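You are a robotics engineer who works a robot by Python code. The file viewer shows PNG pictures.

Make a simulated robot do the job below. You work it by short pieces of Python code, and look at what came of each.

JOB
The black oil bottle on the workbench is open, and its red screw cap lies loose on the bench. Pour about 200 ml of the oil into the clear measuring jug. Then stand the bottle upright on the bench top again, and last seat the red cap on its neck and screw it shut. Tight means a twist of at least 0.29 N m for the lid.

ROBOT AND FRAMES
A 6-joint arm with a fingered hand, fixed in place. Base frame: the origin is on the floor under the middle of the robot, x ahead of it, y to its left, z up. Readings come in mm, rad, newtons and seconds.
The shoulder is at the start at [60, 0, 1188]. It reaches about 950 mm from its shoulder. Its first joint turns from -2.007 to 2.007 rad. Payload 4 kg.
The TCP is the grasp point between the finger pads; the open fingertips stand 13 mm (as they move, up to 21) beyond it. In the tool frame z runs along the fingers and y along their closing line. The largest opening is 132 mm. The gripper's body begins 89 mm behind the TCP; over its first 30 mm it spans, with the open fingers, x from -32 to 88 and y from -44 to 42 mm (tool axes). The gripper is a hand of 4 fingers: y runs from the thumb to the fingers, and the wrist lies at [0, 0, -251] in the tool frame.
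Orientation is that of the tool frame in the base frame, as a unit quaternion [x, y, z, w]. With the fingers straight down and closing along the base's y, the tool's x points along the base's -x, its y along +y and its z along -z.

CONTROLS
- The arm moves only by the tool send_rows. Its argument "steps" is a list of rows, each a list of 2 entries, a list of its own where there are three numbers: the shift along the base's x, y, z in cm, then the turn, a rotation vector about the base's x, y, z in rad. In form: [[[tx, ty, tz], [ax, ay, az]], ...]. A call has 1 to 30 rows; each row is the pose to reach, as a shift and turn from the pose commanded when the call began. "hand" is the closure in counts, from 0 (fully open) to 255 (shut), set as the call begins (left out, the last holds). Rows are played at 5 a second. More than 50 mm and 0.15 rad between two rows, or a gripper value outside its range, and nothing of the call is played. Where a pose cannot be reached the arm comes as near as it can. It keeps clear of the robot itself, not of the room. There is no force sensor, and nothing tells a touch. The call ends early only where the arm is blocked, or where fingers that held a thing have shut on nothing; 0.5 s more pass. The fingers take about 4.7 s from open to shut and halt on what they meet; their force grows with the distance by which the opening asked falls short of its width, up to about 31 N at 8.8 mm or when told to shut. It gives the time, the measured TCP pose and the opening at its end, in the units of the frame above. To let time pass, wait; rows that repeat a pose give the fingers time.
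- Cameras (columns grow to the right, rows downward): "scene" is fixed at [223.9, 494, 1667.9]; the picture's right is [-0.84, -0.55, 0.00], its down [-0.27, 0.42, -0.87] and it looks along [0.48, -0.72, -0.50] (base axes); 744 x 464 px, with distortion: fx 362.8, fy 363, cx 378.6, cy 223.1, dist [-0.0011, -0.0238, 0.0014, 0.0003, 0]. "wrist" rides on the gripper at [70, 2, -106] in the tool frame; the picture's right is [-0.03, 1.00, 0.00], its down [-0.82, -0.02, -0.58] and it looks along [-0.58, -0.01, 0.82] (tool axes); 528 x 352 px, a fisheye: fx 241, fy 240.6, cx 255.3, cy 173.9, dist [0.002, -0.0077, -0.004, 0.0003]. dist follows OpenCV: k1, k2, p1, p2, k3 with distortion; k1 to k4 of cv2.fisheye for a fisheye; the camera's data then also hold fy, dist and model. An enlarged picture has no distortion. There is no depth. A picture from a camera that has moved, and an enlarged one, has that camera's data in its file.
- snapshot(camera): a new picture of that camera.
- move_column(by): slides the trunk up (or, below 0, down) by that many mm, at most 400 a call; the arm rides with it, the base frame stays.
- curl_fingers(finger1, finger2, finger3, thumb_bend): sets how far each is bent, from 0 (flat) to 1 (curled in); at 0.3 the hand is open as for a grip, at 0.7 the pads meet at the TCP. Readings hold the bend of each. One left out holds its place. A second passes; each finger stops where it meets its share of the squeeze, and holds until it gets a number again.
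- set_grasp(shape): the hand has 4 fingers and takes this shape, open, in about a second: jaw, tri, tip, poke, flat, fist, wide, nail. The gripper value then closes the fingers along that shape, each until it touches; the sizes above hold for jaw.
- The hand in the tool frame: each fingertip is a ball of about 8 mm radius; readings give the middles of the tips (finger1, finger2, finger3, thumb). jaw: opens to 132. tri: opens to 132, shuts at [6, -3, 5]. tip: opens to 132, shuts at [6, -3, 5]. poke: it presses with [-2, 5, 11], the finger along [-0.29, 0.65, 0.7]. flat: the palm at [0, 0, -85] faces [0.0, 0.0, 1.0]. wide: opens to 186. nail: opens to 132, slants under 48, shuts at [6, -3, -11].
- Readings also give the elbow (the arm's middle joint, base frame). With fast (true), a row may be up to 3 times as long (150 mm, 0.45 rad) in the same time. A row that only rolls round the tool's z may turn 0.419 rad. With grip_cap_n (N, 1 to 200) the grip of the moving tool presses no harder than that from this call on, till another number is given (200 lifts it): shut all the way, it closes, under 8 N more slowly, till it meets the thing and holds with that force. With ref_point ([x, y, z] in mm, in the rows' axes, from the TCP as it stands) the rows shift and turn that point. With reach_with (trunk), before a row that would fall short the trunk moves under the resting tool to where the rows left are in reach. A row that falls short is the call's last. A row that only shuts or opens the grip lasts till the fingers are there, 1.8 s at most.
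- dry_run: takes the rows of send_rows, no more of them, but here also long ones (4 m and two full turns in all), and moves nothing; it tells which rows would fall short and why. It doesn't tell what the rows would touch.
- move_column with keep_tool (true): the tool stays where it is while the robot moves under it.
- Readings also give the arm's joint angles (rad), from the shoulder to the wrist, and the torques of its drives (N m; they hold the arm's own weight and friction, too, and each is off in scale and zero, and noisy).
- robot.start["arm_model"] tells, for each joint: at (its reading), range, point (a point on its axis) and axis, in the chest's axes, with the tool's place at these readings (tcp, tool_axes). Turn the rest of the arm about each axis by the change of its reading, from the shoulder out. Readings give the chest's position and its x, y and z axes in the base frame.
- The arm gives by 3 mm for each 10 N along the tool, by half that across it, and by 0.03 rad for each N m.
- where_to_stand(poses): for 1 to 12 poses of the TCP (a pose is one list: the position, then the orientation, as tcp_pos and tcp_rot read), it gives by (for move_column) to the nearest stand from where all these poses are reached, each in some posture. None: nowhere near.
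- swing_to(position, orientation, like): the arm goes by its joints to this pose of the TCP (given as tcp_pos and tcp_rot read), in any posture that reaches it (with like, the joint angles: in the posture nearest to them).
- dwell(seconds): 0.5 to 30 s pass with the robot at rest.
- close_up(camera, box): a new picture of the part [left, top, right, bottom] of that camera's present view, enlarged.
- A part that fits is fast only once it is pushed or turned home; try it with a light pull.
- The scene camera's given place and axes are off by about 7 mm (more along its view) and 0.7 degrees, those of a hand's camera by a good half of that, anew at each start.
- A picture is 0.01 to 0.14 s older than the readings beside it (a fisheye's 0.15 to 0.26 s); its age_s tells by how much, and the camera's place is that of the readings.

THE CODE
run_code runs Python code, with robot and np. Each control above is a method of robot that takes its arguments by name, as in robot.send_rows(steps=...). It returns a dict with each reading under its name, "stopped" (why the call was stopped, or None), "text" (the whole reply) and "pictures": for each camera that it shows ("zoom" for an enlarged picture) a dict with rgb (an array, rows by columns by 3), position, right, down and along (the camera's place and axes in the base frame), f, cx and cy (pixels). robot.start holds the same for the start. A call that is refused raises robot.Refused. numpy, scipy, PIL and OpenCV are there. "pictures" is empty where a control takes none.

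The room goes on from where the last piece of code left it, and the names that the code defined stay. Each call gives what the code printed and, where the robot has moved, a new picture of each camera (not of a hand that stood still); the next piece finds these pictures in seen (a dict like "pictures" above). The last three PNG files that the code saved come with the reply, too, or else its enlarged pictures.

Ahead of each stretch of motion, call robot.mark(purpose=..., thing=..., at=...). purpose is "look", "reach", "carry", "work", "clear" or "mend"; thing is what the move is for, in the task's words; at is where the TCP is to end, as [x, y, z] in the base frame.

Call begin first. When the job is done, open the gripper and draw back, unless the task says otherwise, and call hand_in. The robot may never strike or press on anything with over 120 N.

Request:
begin()

```text
The code runs in /workdir/runs/start0.
time: 0.0
tcp_pos: [184.4, -278.0, 1323.0]
tcp_rot: [0.0, 1.0, 0.0, 0.0]
opening: 131.9
shape: jaw
bend: [0.3, 0.3, 0.3, 0.3]
fingertips: [[18.5, 72.8, 4.3], [-17.8, 74.7, 4.9], [-18.0, -74.4, 4.4], [18.5, -74.0, 4.8]]
joint angles: [1.148, -0.087, 0.0, 1.799, 0.0, 1.429, -2.719]
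joint torques: [-0.05, -4.87, 0.39, -4.64, 0.0, -0.03, -0.16]
elbow: [59.3, -3.5, 1580.1]
trunk travel left (down, up): [-895.0, 95.0]
chest position: [-0.1, -1.0, 1188.6]
chest axes: [[1.0, -0.0002, 0.0], [0.0002, 1.0, 0.0], [0.0, 0.0, 1.0]]
at 0 s; pictures: scene, wrist
```

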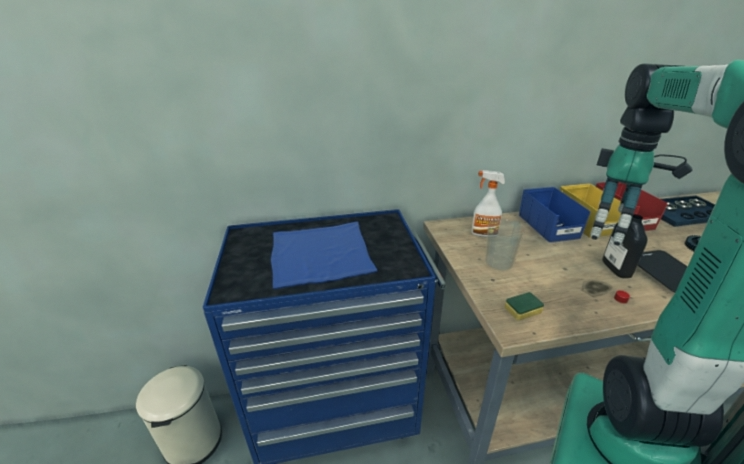

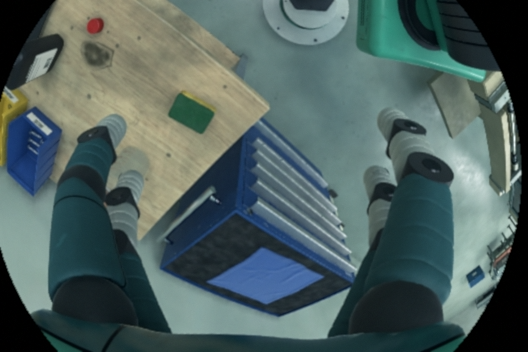

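```python
import json
s=robot.start
for k,v in s.items():
    if k not in('pictures','text'): print(k,v)
for c,p in s['pictures'].items():
    print(c,{k:v for k,v in p.items() if k!='rgb'})
r=robot.close_up(camera='scene',box=[560,170,700,320])
print(r['text'])
print({k:v for k,v in r['pictures']['zoom'].items() if k!='rgb'}, r['pictures']['zoom']['rgb'].shape)
z1=r['pictures']['zoom']
r=robot.close_up(camera='scene',box=[450,190,560,290])
z2=r['pictures']['zoom']
r=robot.close_up(camera='wrist',box=[0,0,180,130])
z3=r['pictures']['zoom']
```

```text
stopped None
time 0.0
tcp_pos [184.4, -278.0, 1323.0]
tcp_rot [0.0, 1.0, 0.0, 0.0]
opening 131.9
shape jaw
bend [0.3, 0.3, 0.3, 0.3]
fingertips [[18.5, 72.8, 4.3], [-17.8, 74.7, 4.9], [-18.0, -74.4, 4.4], [18.5, -74.0, 4.8]]
joint angles [1.148, -0.087, 0.0, 1.799, 0.0, 1.429, -2.719]
joint torques [-0.05, -4.87, 0.39, -4.64, 0.0, -0.03, -0.16]
elbow [59.3, -3.5, 1580.1]
trunk travel left (down, up) [-895.0, 95.0]
chest position [-0.1, -1.0, 1188.6]
chest axes [[1.0, -0.0002, 0.0], [0.0002, 1.0, 0.0], [0.0, 0.0, 1.0]]
arm_model {'at': [1.14843, -0.08744, 0.0, 1.79996, -0.00017, 1.42908, -2.71905], 'range': [[-1.95477, 1.95477], [-0.31416, 2.70526], [0.0, 0.0], [0.03491, 2.56563], [-2.86234, 2.86234], [-2.00713, 2.00713], [-3.00197, 3.00197]], 'point': [[60.0, 0.0, -100.0], [60.0, 0.0, 0.0], [55.8, 9.3, 116.5], [61.3, -2.8, 391.6], [102.4, -94.4, 414.9], [185.2, -278.6, 386.1], [185.2, -278.6, 316.1]], 'axis': [[0.0, 0.0, -1.0], [0.9121, 0.4099, 0.0], [0.0, 0.0, 0.0], [0.9121, 0.4099, 0.0], [0.4058, -0.903, -0.1412], [0.9121, 0.4099, -0.0001], [-0.0001, 0.0, -1.0]], 'slides': [False, False, False, False, False, False, False], 'tcp': [185.2, -278.6, 134.8], 'tool_axes': [[-1.0, 0.0002, 0.0001], [0.0002, 1.0, 0.0], [-0.0001,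 0.0, -1.0]]}
scene {'position': array([ 223.9,  494. , 1667.9]), 'right': array([-0.8353, -0.5498,  0.    ]), 'down': array([-0.2743,  0.4167, -0.8667]), 'along': array([ 0.4765, -0.724 , -0.4988]), 'f': 362.8, 'cx': 378.6, 'cy': 223.1, 'fy': 363.0, 'dist': array([-0.0011, -0.0238,  0.0014,  0.0003,  0.    ]), 'model': 'radial', 'age_s': 0.077}
wrist {'position': array([ 115.6, -276.4, 1429.4]), 'right': array([0.0258, 0.9997, 0.0011]), 'down': array([ 0.8152, -0.0217,  0.5788]), 'along': array([ 0.5786, -0.0141, -0.8155]), 'f': 241.0, 'cx': 255.3, 'cy': 173.9, 'fy': 240.6, 'dist': array([ 0.002 , -0.0077, -0.004 ,  0.0003]), 'model': 'fisheye', 'age_s': 0.184}
3.02 times; it has an f, cx and cy of its own
{'position': array([ 223.9,  494. , 1667.9]), 'right': array([-0.8353, -0.5498,  0.    ]), 'down': array([-0.2743,  0.4167, -0.8667]), 'along': array([ 0.4765, -0.724 , -0.4988]), 'f': 1097.2, 'cx': -397.6, 'cy': 164.6, 'age_s': 0.077} (462, 744, 3)
at 0 s; pictures: 002_zoom.png, 003_zoom.png, 004_zoom.png
```

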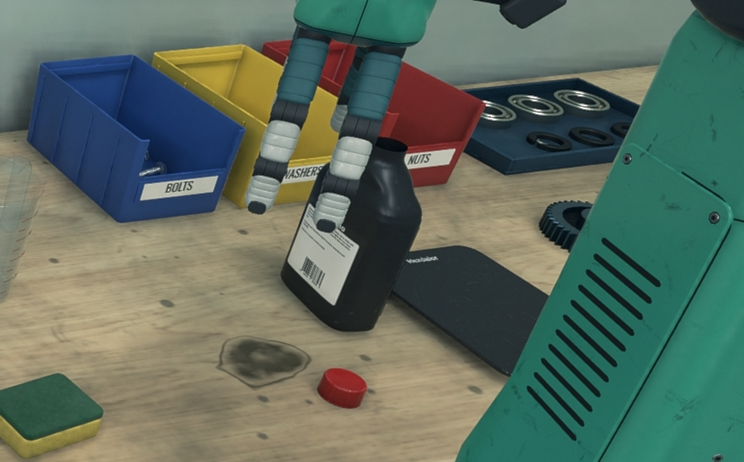

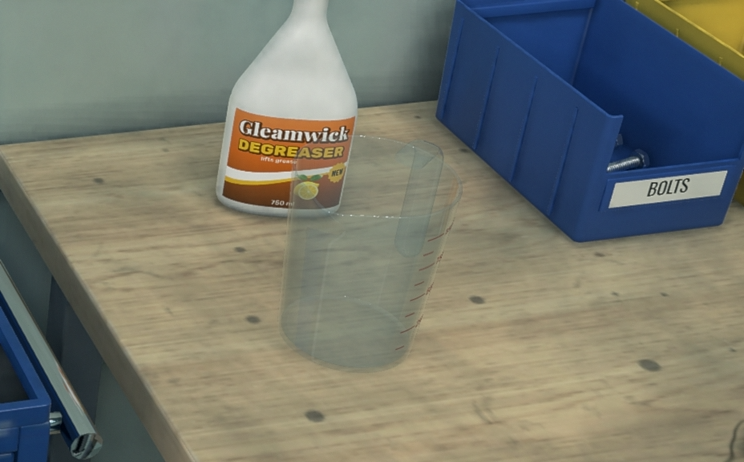

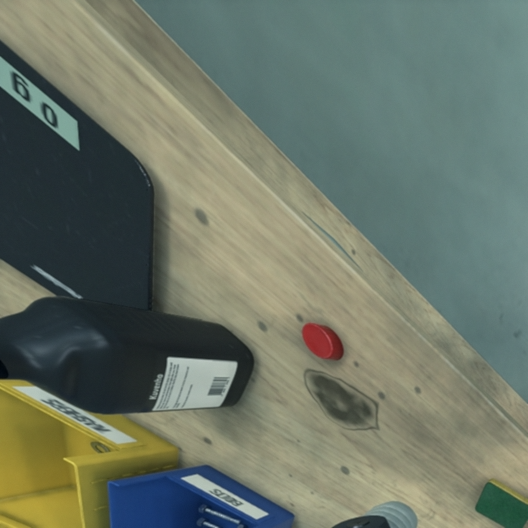

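```python
import cv2
from PIL import Image
from scipy.spatial.transform import Rotation as Rot
np.set_printoptions(precision=3,suppress=True,linewidth=150)
def axes(p): return np.array([p['right'],p['down'],p['along']]).T
def ray(p,u,v):
    K=np.array([[p['f'],0,p['cx']],[0,p.get('fy',p['f']),p['cy']],[0,0,1.]])
    pt=np.array([[[u,v]]],float)
    if p.get('model')=='fisheye': x,y=cv2.fisheye.undistortPoints(pt,K,np.array(p['dist'],float))[0,0]
    elif p.get('model')=='radial': x,y=cv2.undistortPoints(pt,K,np.array(p['dist'],float))[0,0]
    else: x,y=(u-p['cx'])/p['f'],(v-p['cy'])/p.get('fy',p['f'])
    d=axes(p)@np.array([x,y,1.]); return np.array(p['position'],float),d/np.linalg.norm(d)
def proj(p,P):
    P=np.atleast_2d(np.array(P,float)); c=(P-p['position'])@axes(p)
    K=np.array([[p['f'],0,p['cx']],[0,p.get('fy',p['f']),p['cy']],[0,0,1.]])
    if p.get('model')=='fisheye':
        r=np.hypot(c[:,0],c[:,1]); th=np.arctan2(r,c[:,2]); k=p['dist']
        td=th*(1+k[0]*th**2+k[1]*th**4+k[2]*th**6+k[3]*th**8)
        return np.c_[K[0,0]*td*c[:,0]/r+K[0,2],K[1,1]*td*c[:,1]/r+K[1,2]]
    d=np.array(p['dist'],float) if p.get('model')=='radial' else np.zeros(5)
    return cv2.projectPoints(c,np.zeros(3),np.zeros(3),K,d)[0][:,0]
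def tri(*obs):
    A=np.zeros((3,3));b=np.zeros(3);rs=[]
    for p,u,v in obs:
        o,d=ray(p,u,v);M=np.eye(3)-np.outer(d,d);A+=M;b+=M@o;rs.append((o,M))
    X=np.linalg.solve(A,b);return X,[round(float(np.linalg.norm(M@(X-o))),1) for o,M in rs]
def onz(p,u,v,z):
    o,d=ray(p,u,v);return o+d*(z-o[2])/d[2]
def zoom(cam,box): return robot.close_up(camera=cam,box=[int(b) for b in box])['pictures']['zoom']
S0=s['pictures']['scene'];W0=s['pictures']['wrist']
print({k:v for k,v in z3.items() if k!='rgb'})
print('cap',tri((z1,344,380),(z3,319,339)))
print('knot',tri((z1,167,303),(z3,345,470)))
print('knot',tri((z1,475,390),(z3,201,216)))
print('knot',tri((z1,364,358),(z3,263,326)))
print('corner',tri((S0,501,348),(W0,270,107)))
z4=zoom('scene',[470,205,545,280])
z5=zoom('scene',[590,205,665,285])
z6=zoom('wrist',[85,110,205,230])
```

```text
{'position': array([ 115.6, -276.4, 1429.4]), 'right': array([0.026, 1.   , 0.001]), 'down': array([ 0.815, -0.022,  0.579]), 'along': array([ 0.579, -0.014, -0.816]), 'f': 270.3, 'cx': 579.4, 'cy': 579.4, 'age_s': 0.184}
cap (array([  56.744, -647.116,  914.829]), [7.3, 7.3])
knot (array([ 236.098, -729.091,  886.554]), [3.7, 3.7])
knot (array([ -62.743, -739.29 ,  893.983]), [7.0, 7.0])
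knot (array([  36.35 , -738.648,  889.833]), [6.4, 6.4])
corner (array([ 313.959, -247.894,  892.175]), [7.9, 7.9])
at 0 s; pictures: 005_zoom.png, 006_zoom.png, 007_zoom.png
```

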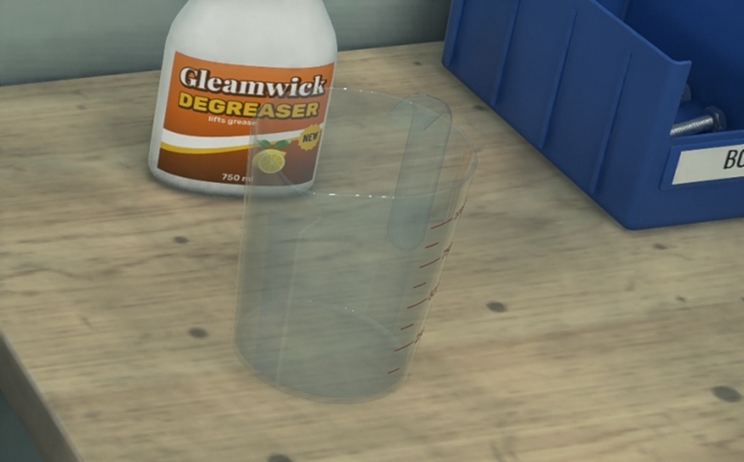

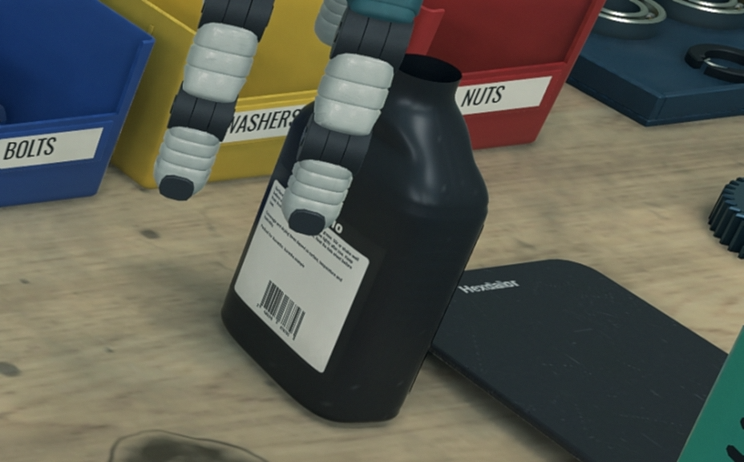

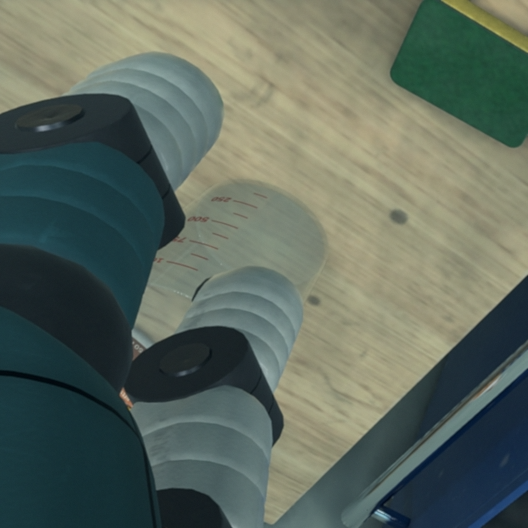

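```python
def ortho(p,z,x0,x1,y0,y1,res=1.0,grid=100):
    xs=np.arange(x0,x1,res);ys=np.arange(y1,y0,-res)
    X,Y=np.meshgrid(xs,ys);P=np.c_[X.ravel(),Y.ravel(),np.full(X.size,z)]
    uv=proj(p,P).reshape(len(ys),len(xs),2).astype(np.float32)
    im=cv2.remap(np.ascontiguousarray(p['rgb']),uv[...,0],uv[...,1],cv2.INTER_CUBIC)
    if grid:
        for x in np.arange(np.ceil(x0/grid)*grid,x1,grid):
            c=int((x-x0)/res);cv2.line(im,(c,0),(c,im.shape[0]),(255,255,255),1);cv2.putText(im,str(int(x)),(c+2,12),0,0.4,(255,0,255),1)
        for y in np.arange(np.ceil(y0/grid)*grid,y1,grid):
            c=int((y1-y)/res);cv2.line(im,(0,c),(im.shape[1],c),(255,255,255),1);cv2.putText(im,str(int(y)),(2,c-2),0,0.4,(255,0,255),1)
    return im
zA=zoom('scene',[420,150,744,370])
zB=zoom('wrist',[40,0,290,250])
Image.fromarray(ortho(zA,893,-400,800,-1200,-150,1.25)).save('o1.png')
Image.fromarray(ortho(W0,893,-400,800,-1200,-150,1.25)).save('o2.png')
Image.fromarray(zA['rgb']).save('o3.png')
```

```text
at 0 s; pictures: o1.png, o2.png, o3.png
```

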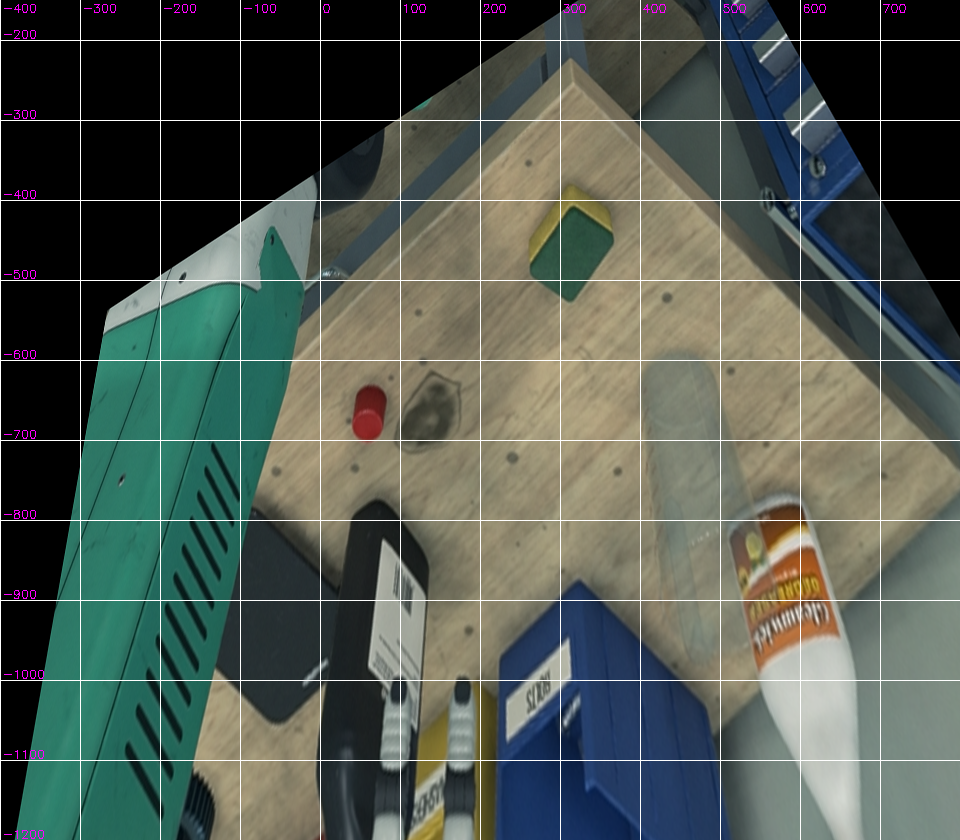

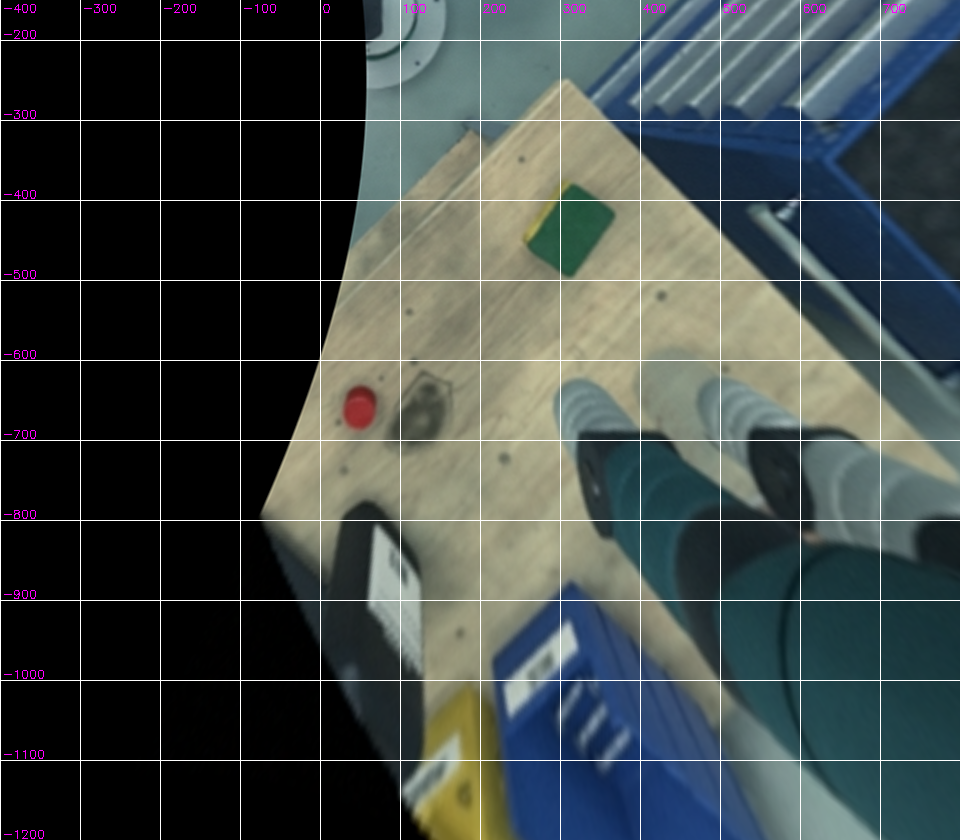

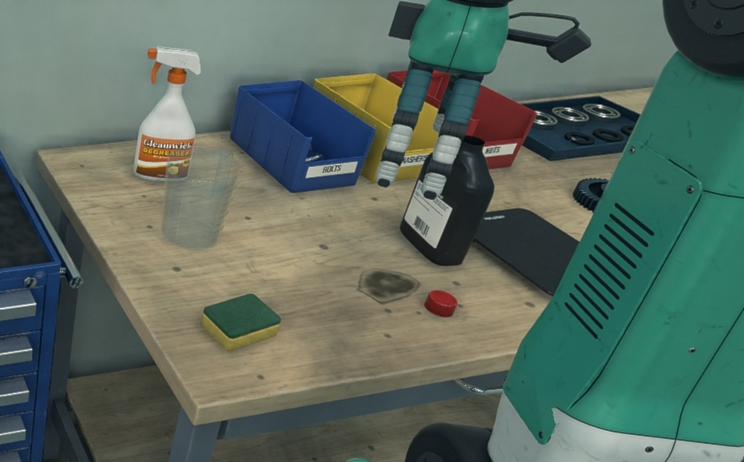

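```python
am=s['arm_model']
from scipy.optimize import least_squares
J=[0,1,3,4,5,6]
q_at=np.array(am['at']);rng=np.array(am['range'])[J]
def fk(q6,chest=np.array([0,0,1188.3]),pts=False):
    q=np.zeros(7);q[J]=q6
    R=np.eye(3);t=np.zeros(3);P=[]
    for i in range(7):
        a=np.array(am['axis'][i]);p=np.array(am['point'][i])
        P.append(R@p+t+chest)
        if np.linalg.norm(a)<.5: continue
        Ri=Rot.from_rotvec(a/np.linalg.norm(a)*(q[i]-q_at[i])).as_matrix()
        t=t+R@(p-Ri@p);R=R@Ri
    pos=R@np.array(am['tcp'])+t+chest;Rt=R@np.array(am['tool_axes']).T
    return (pos,Rt,P) if pts else (pos,Rt)
def ik(pos,Rt,q0,chest=np.array([0,0,1188.3])):
    def f(q):
        p,R=fk(q,chest);return np.r_[(p-pos)/200,Rot.from_matrix(R@Rt.T).as_rotvec()]
    r=least_squares(f,np.clip(q0,rng[:,0]+1e-6,rng[:,1]-1e-6),bounds=(rng[:,0],rng[:,1]))
    return r.x,np.linalg.norm(r.fun)
print(fk(q_at[J]))
for nm,uv in dict(a=(222,320),b=(235,345),c=(305,408),d=(345,422),e=(395,415)).items(): print(nm,onz(z5,*uv,893))
# label corners
print('label',tri((z5,324,373),(z3,237,363)),tri((z5,369,258),(z3,168,357)),tri((z5,234,287),(z3,222,405)),tri((z5,276,180),(z3,152,410)))
z7=zoom('scene',[600,280,645,312])
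z8=zoom('scene',[585,90,705,250])
z9=zoom('wrist',[0,20,80,110])
```

```text
(array([ 185.2, -278.6, 1323.1]), array([[-1.,  0., -0.],
       [ 0.,  1.,  0.],
       [ 0.,  0., -1.]]))
a [ 133.819 -851.695  893.   ]
b [ 124.331 -826.164  893.   ]
c [  83.229 -777.853  893.   ]
d [  62.464 -775.628  893.   ]
e [  37.997 -799.642  893.   ]
label (array([  76.585, -783.967,  915.759]), [3.9, 3.9]) (array([  76.516, -785.445,  996.617]), [5.0, 5.0]) (array([ 129.035, -843.407,  921.088]), [5.8, 5.8]) (array([ 128.806, -872.404,  986.224]), [3.3, 3.3])
at 0 s; pictures: 010_zoom.png, 011_zoom.png, 012_zoom.png
```

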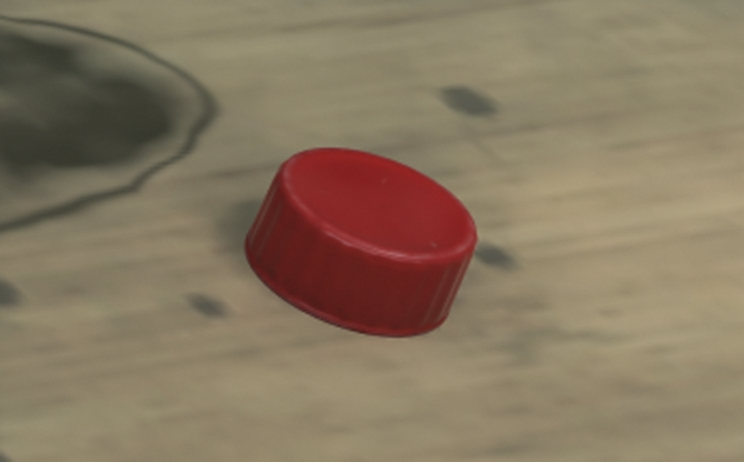

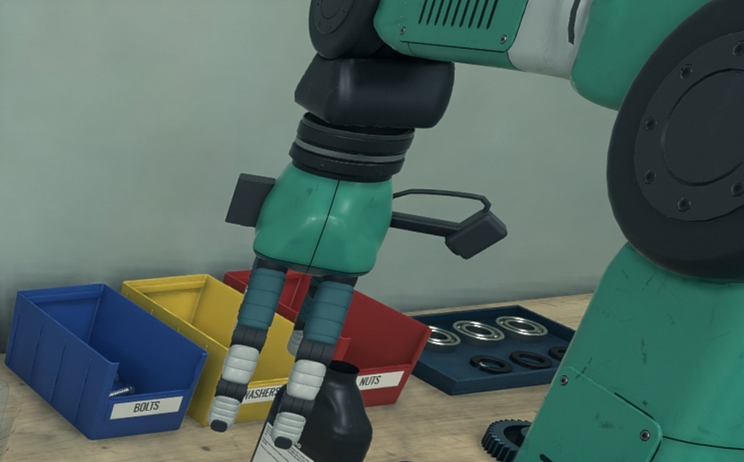

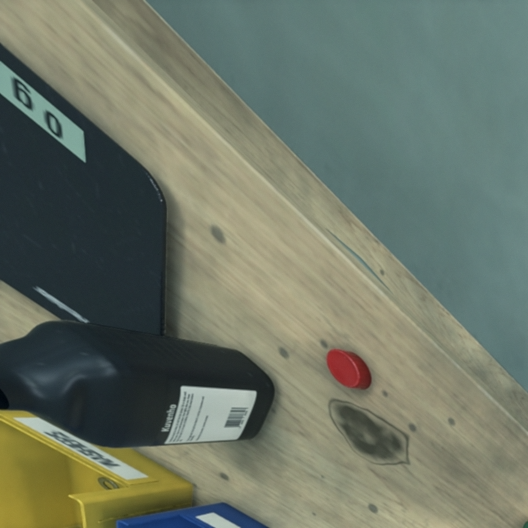

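```python
def Rtool(yaw,pitch):
    y,p=np.radians([yaw,pitch]);h=np.array([np.cos(y),np.sin(y),0]);u=np.array([0,0,1.])
    z=h*np.cos(p)-u*np.sin(p);x=h*np.sin(p)+u*np.cos(p)
    return np.array([x,np.cross(z,x),z]).T
def hd(yaw): return np.array([np.cos(np.radians(yaw)),np.sin(np.radians(yaw)),0])
q=np.array([1.5,.6,1.2,0,.5,1.57])
C=np.array([83,-830,985.])
for pos,R in [([90,-640,1200],Rtool(-62,40)),(C-100*hd(-55)+[0,0,75],Rtool(-55,18)),(C,Rtool(-55,12)),(C+[0,0,60],Rtool(-55,12))]:
    q,e=ik(np.array(pos,float),R,q);print(pos,q,round(e,4),fk(q,pts=True)[2][5])
for yaw in(-55,-65,-75):
  for th in (45,70,95):
    Rr=Rot.from_rotvec(-hd(yaw)*np.radians(th)).as_matrix()
    lip=np.array([447,-635,1085])-20*hd(yaw+90)
    pos=lip-Rr@(np.array([0,0,115])+16*hd(yaw+90))
    q,e=ik(pos,Rr@Rtool(yaw,12),q);print(yaw,th,pos,q,round(e,4),fk(q,pts=True)[2][5],proj(S0,fk(q,pts=True)[2][5]))
print(proj(S0,[447,-590,920]))
```

```text
[90, -640, 1200] [ 1.698  0.483  1.748  1.298  0.478 -0.122] 0.0 [  -0.37  -470.032 1361.542]
[  25.642 -748.085 1060.   ] [ 1.872  1.062  1.39   1.895  0.916 -0.884] 0.0 [-111.434 -552.307 1137.671]
[  83. -830.  985.] [ 1.756  1.421  0.879  1.977  0.865 -0.795] 0.0 [ -57.983 -628.644 1037.264]
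[  83. -830. 1045.] [ 1.756  1.291  0.973  1.948  0.851 -0.751] 0.0 [ -57.983 -628.644 1097.263]
-55 45 [ 354.738 -699.602 1014.996] [ 1.257  1.136  1.62   2.862  1.041 -2.248] 0.0977 [ 219.363 -491.427 1054.762] [[572.877 266.722]]
-55 70 [ 337.613 -711.594 1060.703] [ 1.286  1.078  1.637  2.862  1.074 -2.676] 0.1206 [ 205.674 -498.41  1082.3  ] [[581.27  259.053]]
-55 95 [ 337.915 -711.382 1110.962] [ 1.287  1.007  1.654  2.862  1.094 -3.002] 0.169 [ 205.739 -500.42  1116.164] [[584.784 248.521]]
-65 45 [ 344.922 -682.6   1014.996] [ 1.276  1.103  1.703  2.862  1.072 -2.234] 0.2633 [ 205.066 -477.261 1059.723] [[578.142 269.578]]
-65 70 [ 325.974 -691.435 1060.703] [ 1.307  1.039  1.736  2.862  1.117 -2.676] 0.2861 [ 189.462 -480.167 1087.01 ] [[587.325 262.851]]
-65 95 [ 326.309 -691.279 1110.962] [ 1.307  0.959  1.754  2.862  1.115 -3.002] 0.3213 [ 190.038 -481.967 1124.438] [[591.184 250.995]]
-75 45 [ 338.207 -664.151 1014.996] [ 1.291  1.071  1.784  2.862  1.1   -2.215] 0.4318 [ 192.697 -461.907 1065.292] [[582.83 272.35]]
-75 70 [ 318.013 -669.562 1060.703] [ 1.325  1.003  1.833  2.862  1.161 -2.675] 0.4551 [ 175.375 -460.251 1091.411] [[592.663 266.978]]
-75 95 [ 318.37  -669.466 1110.962] [ 1.324  0.911  1.851  2.862  1.136 -3.002] 0.4853 [ 176.5   -462.056 1132.612] [[596.911 253.637]]
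[[496.175 262.013]]
at 0 s; pictures: none, as the robot has not moved
```

```python
W1=np.array([45,-690,1170.]);R1=Rtool(-60,22)
q,e=ik(W1,R1,np.array([1.8,.8,1.6,-1.2,-.8,2.4]));print(q,e)
def q7(q): return [float(x) for x in (q[0],q[1],0,q[2],q[3],q[4],q[5])]
log=[]
def show(r):
    global last
    last=r;log.append({k:v for k,v in r.items() if k!='pictures'})
    print('t',r['time'],'stop',r['stopped'],'pos',r['tcp_pos'],'rot',r['tcp_rot'],'open',r['opening'],'\n q',r['joint angles'],'\n tau',r['joint torques'],'chest',r['chest position'])
assert e<1e-3
robot.mark(purpose='reach',thing='black oil bottle',at=[83,-830,985])
r=robot.swing_to(position=W1.tolist(),orientation=Rot.from_matrix(R1).as_quat().tolist(),like=q7(q));show(r);print(r['text'])
```

```text
[ 1.834  0.696  1.719 -1.22  -0.774  2.309] 3.547655166103053e-09
t 6.8 stop None pos [45.0, -691.1, 1169.7] rot [0.718, -0.414, 0.485, 0.279] open 131.9 
 q [1.834, 0.698, 0.0, 1.716, -1.223, -0.778, 2.314] 
 tau [0.13, -15.38, 0.49, -4.41, 0.48, -0.79, -0.1] chest [-0.3, -1.2, 1188.6]
time: 6.8
tcp_pos: [45.0, -691.1, 1169.7]
tcp_rot: [0.718, -0.414, 0.485, 0.279]
opening: 131.9
shape: jaw
bend: [0.3, 0.3, 0.3, 0.3]
fingertips: [[18.5, 72.8, 4.3], [-17.8, 74.7, 4.9], [-18.0, -74.4, 4.4], [18.5, -74.0, 4.8]]
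joint angles: [1.834, 0.698, 0.0, 1.716, -1.223, -0.778, 2.314]
joint torques: [0.13, -15.38, 0.49, -4.41, 0.48, -0.79, -0.1]
elbow: [-13.5, -268.2, 1461.9]
trunk travel left (down, up): [-895.0, 95.0]
chest position: [-0.3, -1.2, 1188.6]
chest axes: [[1.0, 0.0, 0.0002], [0.0, 1.0, 0.0002], [-0.0002, -0.0002, 1.0]]
at 7 s; pictures: scene, wrist
```

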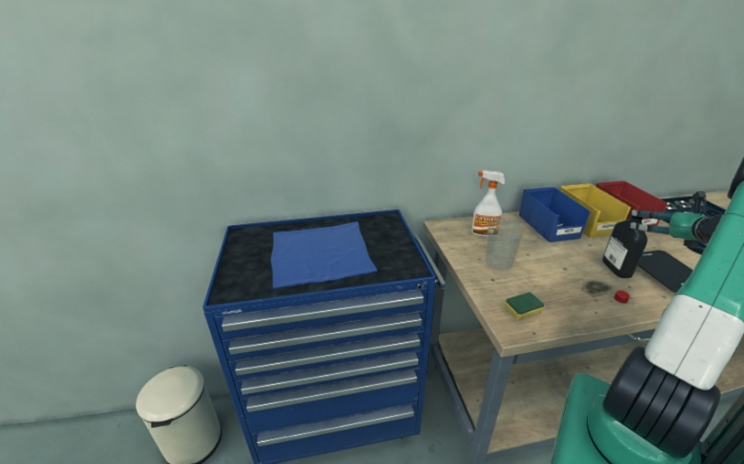

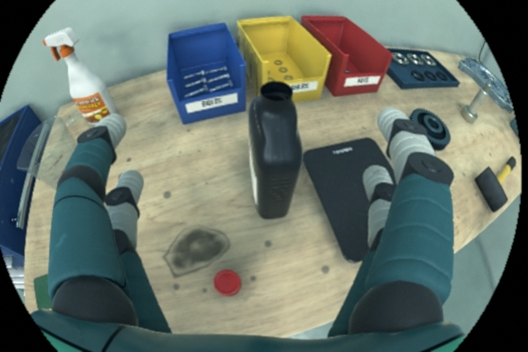

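```python
Wa=seen['wrist'];Sa=seen['scene'];ra=last
a1=zoom('wrist',[200,75,350,225])
a2=zoom('scene',[595,200,675,285])
a3=zoom('wrist',[140,170,340,310])
```

```text
at 7 s; pictures: 015_zoom.png, 016_zoom.png, 017_zoom.png
```

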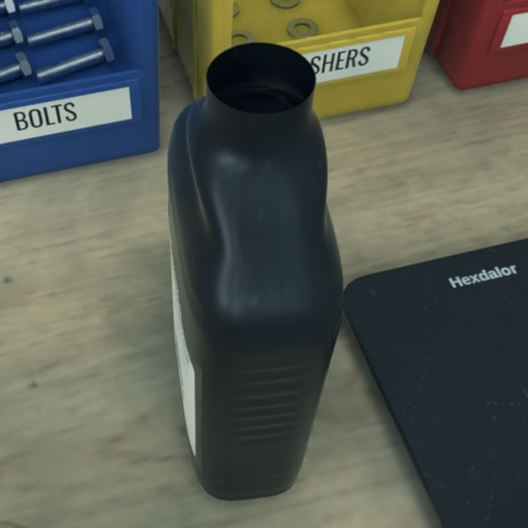

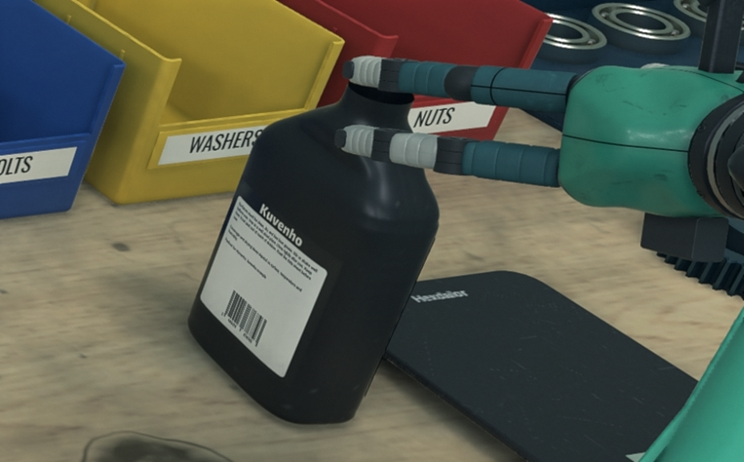

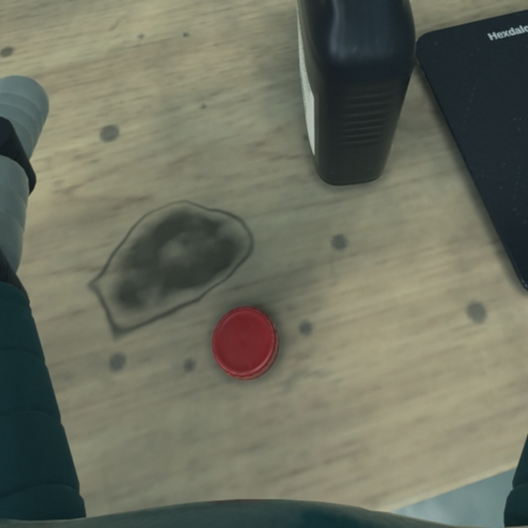

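```python
a4=zoom('wrist',[10,100,110,200])
a5=zoom('wrist',[246,70,306,130])
a6=zoom('scene',[520,215,650,320])
```

```text
at 7 s; pictures: 018_zoom.png, 019_zoom.png, 020_zoom.png
```

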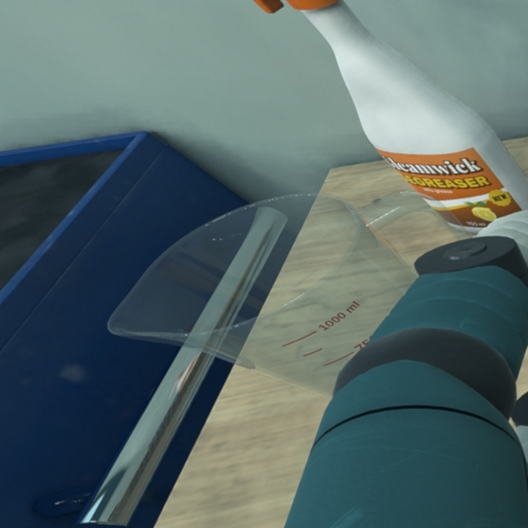

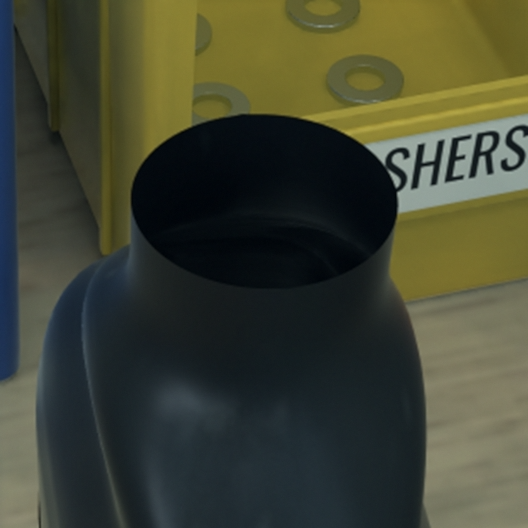

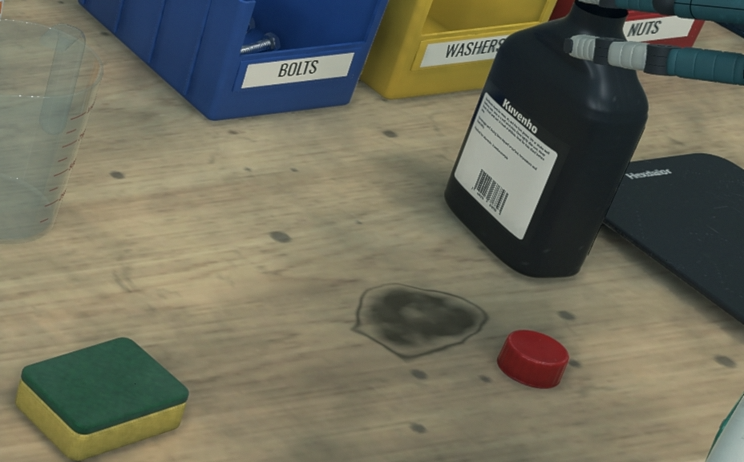

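```python
def cen(p,u,v,rad):
    g=cv2.GaussianBlur(p['rgb'][...,0].astype(np.float32),(0,0),1)
    for _ in range(3):
        Y,X=np.mgrid[0:g.shape[0],0:g.shape[1]];d=np.hypot(X-u,Y-v)
        bg=np.median(g[(d>rad)&(d<rad*1.3)]);m=d<rad;lo=g[d<rad*.4].min()
        w=np.clip((bg-g)/(bg-lo)-.4,0,.3)*m;u,v=(w*X).sum()/w.sum(),(w*Y).sum()/w.sum()
    return (p,u,v)
def isS(p): return np.linalg.norm(p['position']-S0['position'])<1
cal=np.zeros(12)
def cor(p,c=None):
    c=cal if c is None else c
    k=c[:6] if isS(p) else c[6:12]
    A=axes(p);U,_,Vt=np.linalg.svd(A);A=U@Vt;B=A@Rot.from_rotvec(k[3:]).as_matrix()
    q=dict(p);q['position']=p['position']+A@k[:3];q['right'],q['down'],q['along']=B.T;return q
PT={ # name:(on bench,obs)
'K1':(1,[cen(z3,345,470,8),cen(a3,109,133,15),cen(a6,280,237,16)]),
'K2':(1,[cen(z3,201,216,13),cen(a3,476,312,16),cen(a6,725,361,14)]),
'K3':(1,[cen(z3,263,326,8),cen(a3,339,242,13),cen(z7,468,101,42)]),
'K4':(1,[cen(a3,117,361,14),cen(a6,419,374,12),cen(z3,381,396,7)]),
'K5':(1,[cen(a3,188,365,11),cen(z7,206,304,30),cen(z3,355,364,5)]),
'K7':(1,[(a3,7,51),cen(z4,496,307,15)]),
'K8':(1,[cen(z2,314,416,16),cen(z6,398,216,14)]),
'K9':(1,[cen(z4,197,332,14),cen(z6,314,300,9)]),
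'ST':(1,[(a3,88,285),(a6,352,328),(z3,378,429)]),
'B1':(0,[(a6,354,53),(a1,129,87),(z2,728,171)]),
'B2':(0,[(a6,346,76),(a1,132,119),(z2,721,195)]),
}
def ang_res(p,u,v,X):
    o,d=ray(p,u,v);e=(X-o)/np.linalg.norm(X-o);return np.cross(d,e)
KN=[] # known points: (pic,u,v,X,sigma_mm)
def bundle():
    global cal,zb,PX
    names=list(PT);X0=[tri(*PT[n][1])[0] for n in names]
    def f(x):
        c=x[:12];res=[c[:3]/[4,4,7],c[3:6]/.008,c[6:9]/2.5,c[9:]/.005]
        for i,n in enumerate(names):
            X=x[13+3*i:16+3*i]
            if PT[n][0]: res.append([(X[2]-x[12])/.2])
            for p,u,v in PT[n][1]: res.append(ang_res(cor(p,c),u,v,X)/(.0006 if isS(p) else .002))
        for p,u,v,X,sg in KN: res.append(ang_res(cor(p,c),u,v,X)*np.linalg.norm(X-p['position'])/sg)
        return np.concatenate(res)
    r=least_squares(f,np.r_[cal,893,np.ravel(X0)],x_scale=np.r_[[1]*3,[.001]*3,[1]*3,[.001]*3,np.ones(1+3*len(names))])
    cal=r.x[:12];zb=r.x[12];PX={n:r.x[13+3*i:16+3*i] for i,n in enumerate(names)}
    sd=np.sqrt(np.diag(np.linalg.inv(r.jac.T@r.jac)))
    print('cost',r.cost,'cal',cal[:3],cal[3:6]*1e3,cal[6:9],cal[9:]*1e3,'zb',zb,sd[12]);print(PX)
bundle()
print('neck',tri((cor(a5),265,200),(cor(z5),429,68)))
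print('cap top',tri((cor(a3),244,340),(cor(z7),378,204),(cor(z9),345,366)))
for uv in [(197,478),(210,495),(225,500),(275,496),(293,486)]: print(onz(cor(a1),*uv,zb))
for uv in [(188,325),(200,348),(272,411),(300,423),(350,420)]: print(onz(cor(a2),*uv,zb))
print('label',tri((cor(a2),284,377),(cor(a1),195,456),(cor(z3),222,405)),tri((cor(a2),328,272),(cor(a1),193,363),(cor(z3),168,357)),tri((cor(a2),284,377),(cor(z3),237,363)))
```

```text
cost 6.9621990601341475 cal [ 0.684 -2.199 -1.748] [ 2.451  1.419 -4.223] [1.227 3.392 1.075] [-7.83   3.222 -5.955] zb 912.2444335472924 3.1919225998531218
{'K1': array([ 237.781, -707.805,  912.24 ]), 'K2': array([ -53.018, -725.851,  912.255]), 'K3': array([  43.593, -721.235,  912.244]), 'K4': array([ 127.626, -589.501,  912.213]), 'K5': array([  87.959, -609.943,  912.213]), 'K7': array([ 367.925, -724.716,  912.242]), 'K8': array([ 427.822, -508.714,  912.243]), 'K9': array([ 506.231, -598.457,  912.255]), 'ST': array([ 174.016, -615.512,  912.295]), 'B1': array([ 229.385, -936.095,  972.111]), 'B2': array([ 229.169, -935.389,  948.993])}
neck (array([  86.018, -808.079, 1119.419]), [0.6, 0.6])
cap top (array([  62.212, -636.988,  931.619]), [1.2, 1.5, 2.5])
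[  83.385 -759.346  912.244]
[  73.257 -754.599  912.244]
[  65.494 -755.947  912.244]
[  44.838 -769.981  912.244]
[  39.356 -779.152  912.244]
[ 134.39  -840.563  912.244]
[ 125.164 -815.67   912.244]
[  80.949 -765.365  912.244]
[  65.552 -761.246  912.244]
[  39.691 -782.082  912.244]
label (array([  99.17 , -762.226,  957.81 ]), [22.0, 21.0, 42.7]) (array([  83.581, -759.714, 1019.673]), [1.0, 1.3, 0.9]) (array([  84.303, -755.675,  944.172]), [1.2, 1.2])
at 7 s; pictures: none, as the robot has not moved
```

```python
def Tof(r):
    return np.array(r['tcp_pos'],float),Rot.from_quat(r['tcp_rot']).as_matrix()
def draw(p,curves,name,cols=((0,255,0),(255,0,255),(0,255,255),(255,255,0))):
    im=np.ascontiguousarray(p['rgb']).copy()
    for i,c in enumerate(curves):
        for u,v in proj(cor(p),c):
            if abs(u)<5000 and abs(v)<5000: cv2.circle(im,(int(round(u)),int(round(v))),0 if len(np.atleast_2d(c))>10 else 2,cols[i%len(cols)],-1)
    Image.fromarray(im).save(name)
def circ(c,r,n=120,R=np.eye(3)):
    t=np.linspace(0,2*np.pi,n,endpoint=False);return np.array(c)+np.c_[r*np.cos(t),r*np.sin(t),0*t]@R.T
p0,R0=Tof(s);pa,Ra=Tof(ra)
t0=p0+(np.array(s['fingertips'])+[0,0,7])@R0.T;ta=pa+(np.array(ra['fingertips'])+[0,0,7])@Ra.T
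print(proj(cor(z5),t0),proj(cor(a2),ta))
def sect(cx,cy,yaw,a,b,n,z,N=200):
    t=np.linspace(0,2*np.pi,N,endpoint=False);c,s_=np.cos(t),np.sin(t)
    rr=(np.abs(c/a)**n+np.abs(s_/b)**n)**(-1/n)
    return np.array([cx,cy,z])+np.outer(rr*c,hd(yaw))+np.outer(rr*s_,hd(yaw+90))
for uv in [(131,199),(398,203),(262,113),(268,288)]: print(onz(cor(a5),*uv,1119.4))
cv=[sect(87,-809,-55.5,58,28.5,4,zb+3),sect(87,-809,-55.5,58,28.5,4,zb+140),circ([86,-808,1119.4],18)]
draw(a1,cv,'d1.png');draw(a2,cv+[ta],'d2.png');draw(z5,cv+[t0],'d3.png')
```

```text
[[296.964 229.113]
 [167.989 199.312]
 [215.415  22.21 ]
 [326.52   49.039]] [[635.938  84.883]
 [629.024 152.827]
 [339.753 143.884]
 [348.401  75.884]]
[ 100.361 -799.458 1119.4  ]
[  70.517 -814.736 1119.4  ]
[  93.693 -822.75  1119.4  ]
[  77.694 -792.877 1119.4  ]
at 7 s; pictures: d1.png, d2.png, d3.png
```

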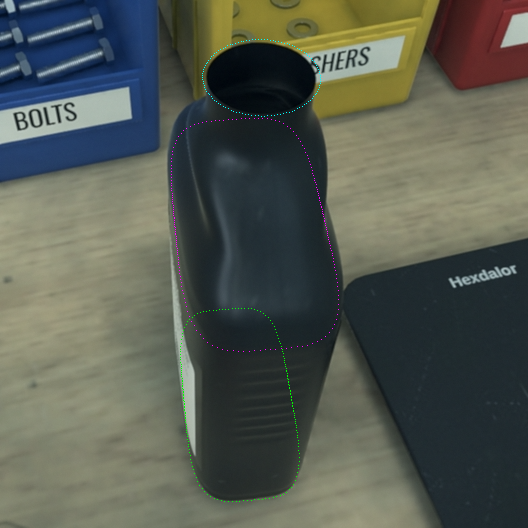

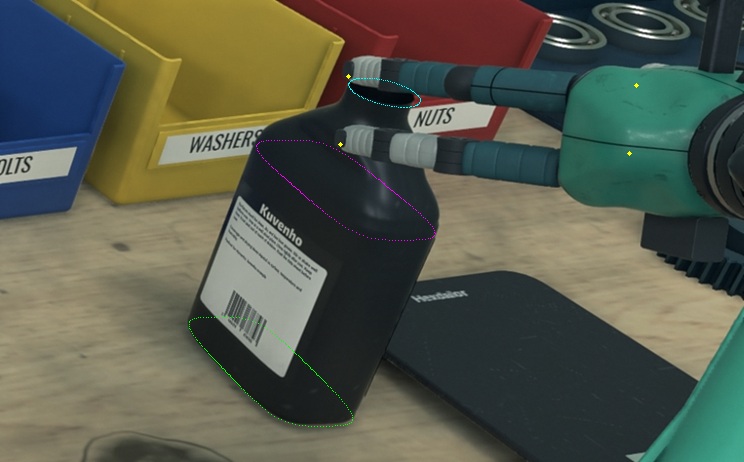

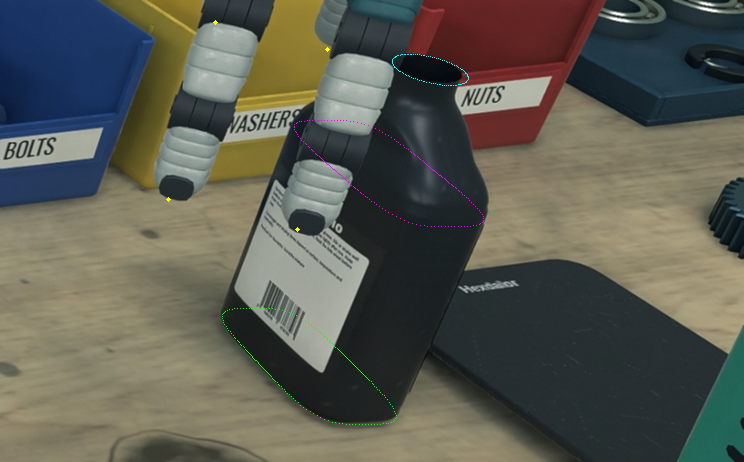

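```python
t0=p0+(np.array(s['fingertips'])+[0,0,3])@R0.T;ta=pa+(np.array(ra['fingertips'])+[0,0,6])@Ra.T
KN[:]=[(z5,305,222,t0[0],2.),(z5,176,188,t0[1],2.),(a2,340,139,ta[2],1.5),(a2,348,70,ta[3],1.5)]
bundle()
neck=tri((cor(a5),265,200),(cor(z5),429,68));print('neck',neck)
from scipy.spatial.transform import Slerp
cmd=[W1.copy(),R1.copy()]
def rows_of(poses):
    return [[((np.array(p)-cmd[0])/10).tolist(),Rot.from_matrix(R@cmd[1].T).as_rotvec().tolist()] for p,R in poses]
def go(poses,quiet=False,**kw):
    global last
    r=robot.send_rows(steps=rows_of(poses),**kw)
    cmd[0]=np.array(poses[-1][0],float);cmd[1]=poses[-1][1].copy()
    if quiet: last=r;log.append({k:v for k,v in r.items() if k!='pictures'})
    else:
        show(r);p,R=Tof(r);print(' err',p-cmd[0],Rot.from_matrix(R@cmd[1].T).as_rotvec())
    if r['stopped']: print(r['text'])
    return r
def ease(t): return t*t*(3-2*t)
def bez(P,t):
    P=[np.array(p,float) for p in P]
    while len(P)>1: P=[a*(1-t)+b*t for a,b in zip(P[:-1],P[1:])]
    return P[0]
def slerp(A,B,t): return Rot.from_rotvec(Rot.from_matrix(B@A.T).as_rotvec()*t).as_matrix()@A
def path(ctrl,R,n,start=None):
    p,Rs=start or cmd
    return [(bez([p]+list(ctrl),ease(i/n)),slerp(Rs,R,ease(i/n))) for i in range(1,n+1)]
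def check(poses,every=3):
    q=np.array(last['joint angles'])[J];ch=np.array([0,0,last['chest position'][2]]);pp,RR=cmd;m=[0,0]
    for i,(p,R) in enumerate(poses):
        q,e=ik(p,R,q,ch);m=[max(m[0],np.linalg.norm(p-pp)),max(m[1],Rot.from_matrix(R@RR.T).magnitude())];pp,RR=p,R
        if e>1e-3 or i%every==0 or i==len(poses)-1: print(i,p,q,round(e,4))
    print('max step',m)
BC=np.array([neck[0][0],neck[0][1],zb]);byaw=-56
G=BC+[0,0,80]+3*hd(byaw);RG=Rtool(byaw,12)
pre=G-80*RG[:,2]
P=path([G-130*RG[:,2]+[0,0,15],pre],RG,12);check(P)
robot.mark(purpose='reach',thing='black oil bottle',at=G.tolist())
r=go(P)
```

```text
cost 9.593217369333674 cal [-0.649 -2.783 -2.093] [ 2.53   1.966 -1.282] [1.399 4.455 1.697] [-8.207  3.096 -2.331] zb 910.6377789895045 2.0659382352568985
{'K1': array([ 238.115, -707.716,  910.633]), 'K2': array([ -53.116, -724.738,  910.638]), 'K3': array([  43.583, -720.473,  910.628]), 'K4': array([ 128.095, -588.889,  910.608]), 'K5': array([  88.308, -609.229,  910.604]), 'K7': array([ 368.461, -725.123,  910.64 ]), 'K8': array([ 428.97 , -509.265,  910.644]), 'K9': array([ 507.328, -599.406,  910.653]), 'ST': array([ 174.494, -615.091,  910.691]), 'B1': array([ 229.111, -936.747,  970.058]), 'B2': array([ 228.938, -936.008,  946.897])}
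neck (array([  85.542, -808.282, 1117.586]), [0.5, 0.5])
0 [  43.885 -690.614 1164.639] [ 1.837  0.708  1.72  -1.208 -0.784  2.291] 0.0
3 [  33.802 -699.653 1106.314] [ 1.861  0.854  1.689 -1.121 -0.886  2.141] 0.0
6 [  30.844 -718.958 1042.215] [ 1.871  1.047  1.569 -1.07  -0.992  2.048] 0.0
9 [  39.719 -740.027 1011.647] [ 1.854  1.17   1.437 -1.051 -1.036  2.042] 0.0
11 [  43.462 -745.896 1007.271] [ 1.848  1.195  1.402 -1.047 -1.042  2.047] 0.0
max step [np.float64(24.547534723371488), 0.02327556909623688]
t 9.6 stop None pos [41.3, -746.1, 1007.3] rot [0.688, -0.364, 0.555, 0.294] open 131.9 
 q [1.85, 1.192, 0.0, 1.401, -1.054, -1.04, 2.053] 
 tau [-0.25, -18.72, 0.43, -3.65, 0.63, -0.82, -0.09] chest [0.0, -0.9, 1188.6]
 err [-2.162 -0.204  0.029] [0.003 0.002 0.004]
at 10 s; pictures: scene, wrist
```

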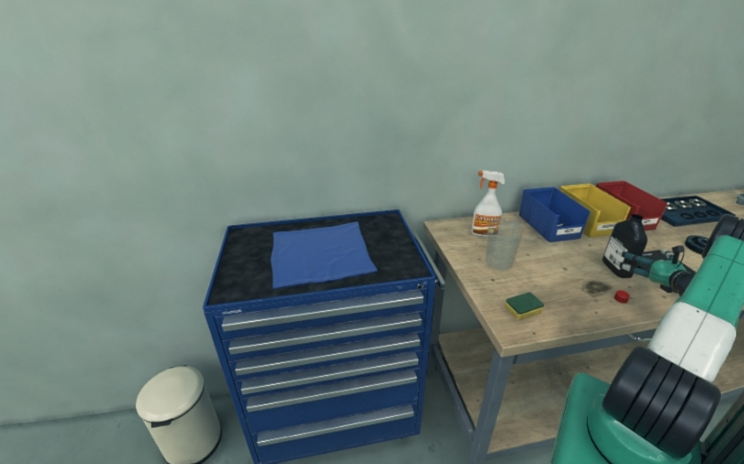

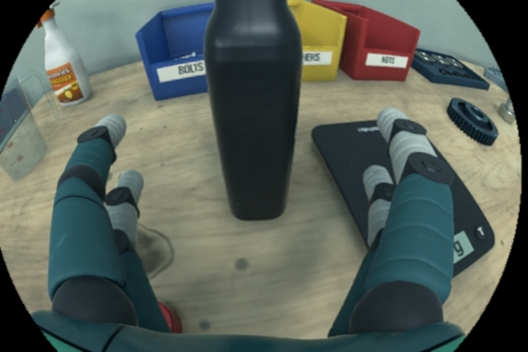

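```python
Wb=seen['wrist'];Sb=seen['scene'];rb=last
b1=zoom('wrist',[170,180,330,335])
b2=zoom('scene',[595,205,675,290])
b3=zoom('wrist',[0,70,70,190])
```

```text
at 10 s; pictures: 023_zoom.png, 024_zoom.png, 025_zoom.png
```

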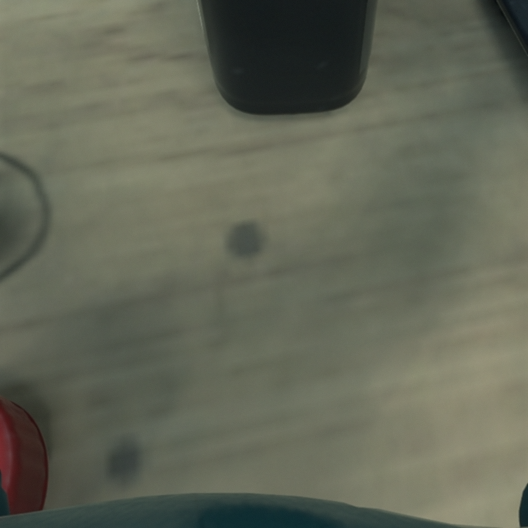

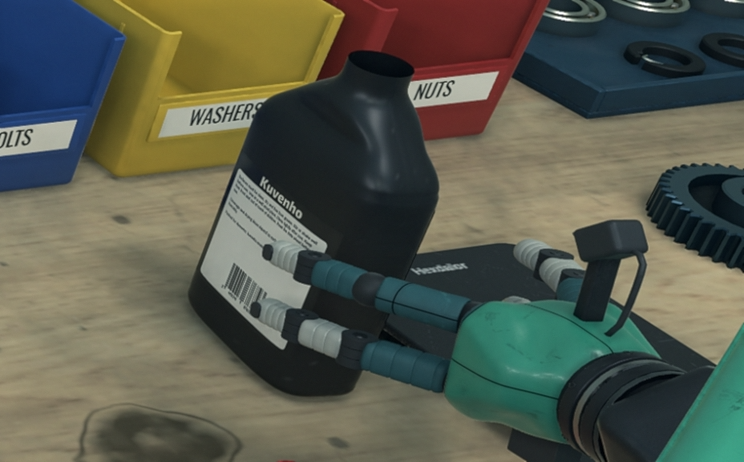

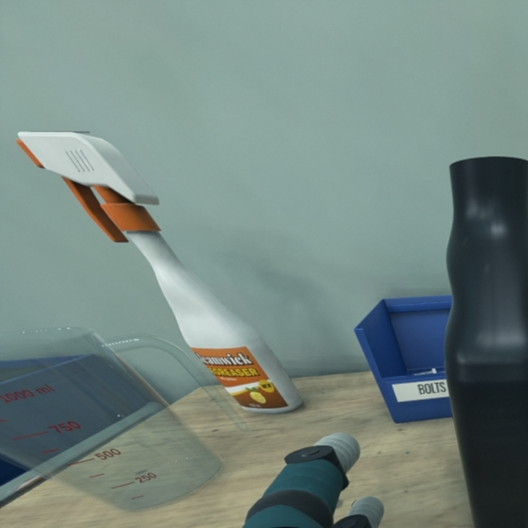

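```python
pb,Rb=Tof(rb);tb=pb+(np.array(rb['fingertips'])+[0,0,6])@Rb.T
KN+= [(b2,255,309,tb[2],1.5),(b2,267,251,tb[3],1.5)]
PT['K3'][1].append(cen(b1,244,239,30))
PT['K6']=(1,[cen(b1,124,460,30),cen(a3,306,328,12),(z7,494,255)])
PT['M250']=(0,[(b3,110,488),(z6,257,205),(z4,395,351)])
PT['M500']=(0,[(b3,66,466),(z6,238,228),(z4,407,308)])
PT['M750']=(0,[(b3,15,437),(z6,220,249),(z4,419,268),(a4,323,367)])
PT['M1000']=(0,[(z6,197,269),(z4,431,228),(a4,283,346)])
PT['M125']=(0,[(z6,266,197),(z4,389,374)])
PT['neck']=(0,[(a5,265,200),(b2,381,64)])
bundle()
j0=zoom('scene',[478,212,534,276])
jc=np.array([443,-620])
cvj=[circ([*jc,zb],46),circ([*jc,zb+150],56)]
draw(j0,cvj,'d1.png');draw(b3,cvj,'d2.png')
cv=[sect(*PX['neck'][:2],-56,58,29,4,zb+3),sect(*PX['neck'][:2],-56,58,29,4,zb+80),sect(*PX['neck'][:2],-56,58,29,4,zb+130)]
b4=zoom('wrist',[150,10,360,225]);draw(b4,cv,'d3.png')
```

```text
cost 43.1744268968159 cal [ -8.466  -4.102 -19.014] [ 1.262 -0.492 -0.217] [2.153 2.035 0.743] [-12.324   6.331  -3.653] zb 904.5367680238693 1.3396412855218676
{'K1': array([ 240.28 , -710.308,  904.542]), 'K2': array([ -55.833, -727.847,  904.525]), 'K3': array([  41.144, -723.349,  904.467]), 'K4': array([ 128.474, -589.487,  904.539]), 'K5': array([  88.07 , -610.135,  904.527]), 'K7': array([ 372.658, -728.037,  904.543]), 'K8': array([ 433.786, -509.338,  904.534]), 'K9': array([ 513.641, -600.668,  904.547]), 'ST': array([ 175.619, -616.174,  904.616]), 'B1': array([ 231.241, -943.382,  964.706]), 'B2': array([ 231.078, -942.766,  941.021]), 'K6': array([  34.485, -663.89 ,  904.527]), 'M250': array([ 401.199, -592.906,  940.38 ]), 'M500': array([ 400.082, -591.888,  970.478]), 'M750': array([ 399.135, -590.762,  999.561]), 'M1000': array([ 396.782, -589.602, 1027.25 ]), 'M125':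 array([ 401.949, -592.53 ,  925.273]), 'neck': array([  86.274, -813.836, 1114.773])}
at 10 s; pictures: d1.png, d2.png, d3.png
```

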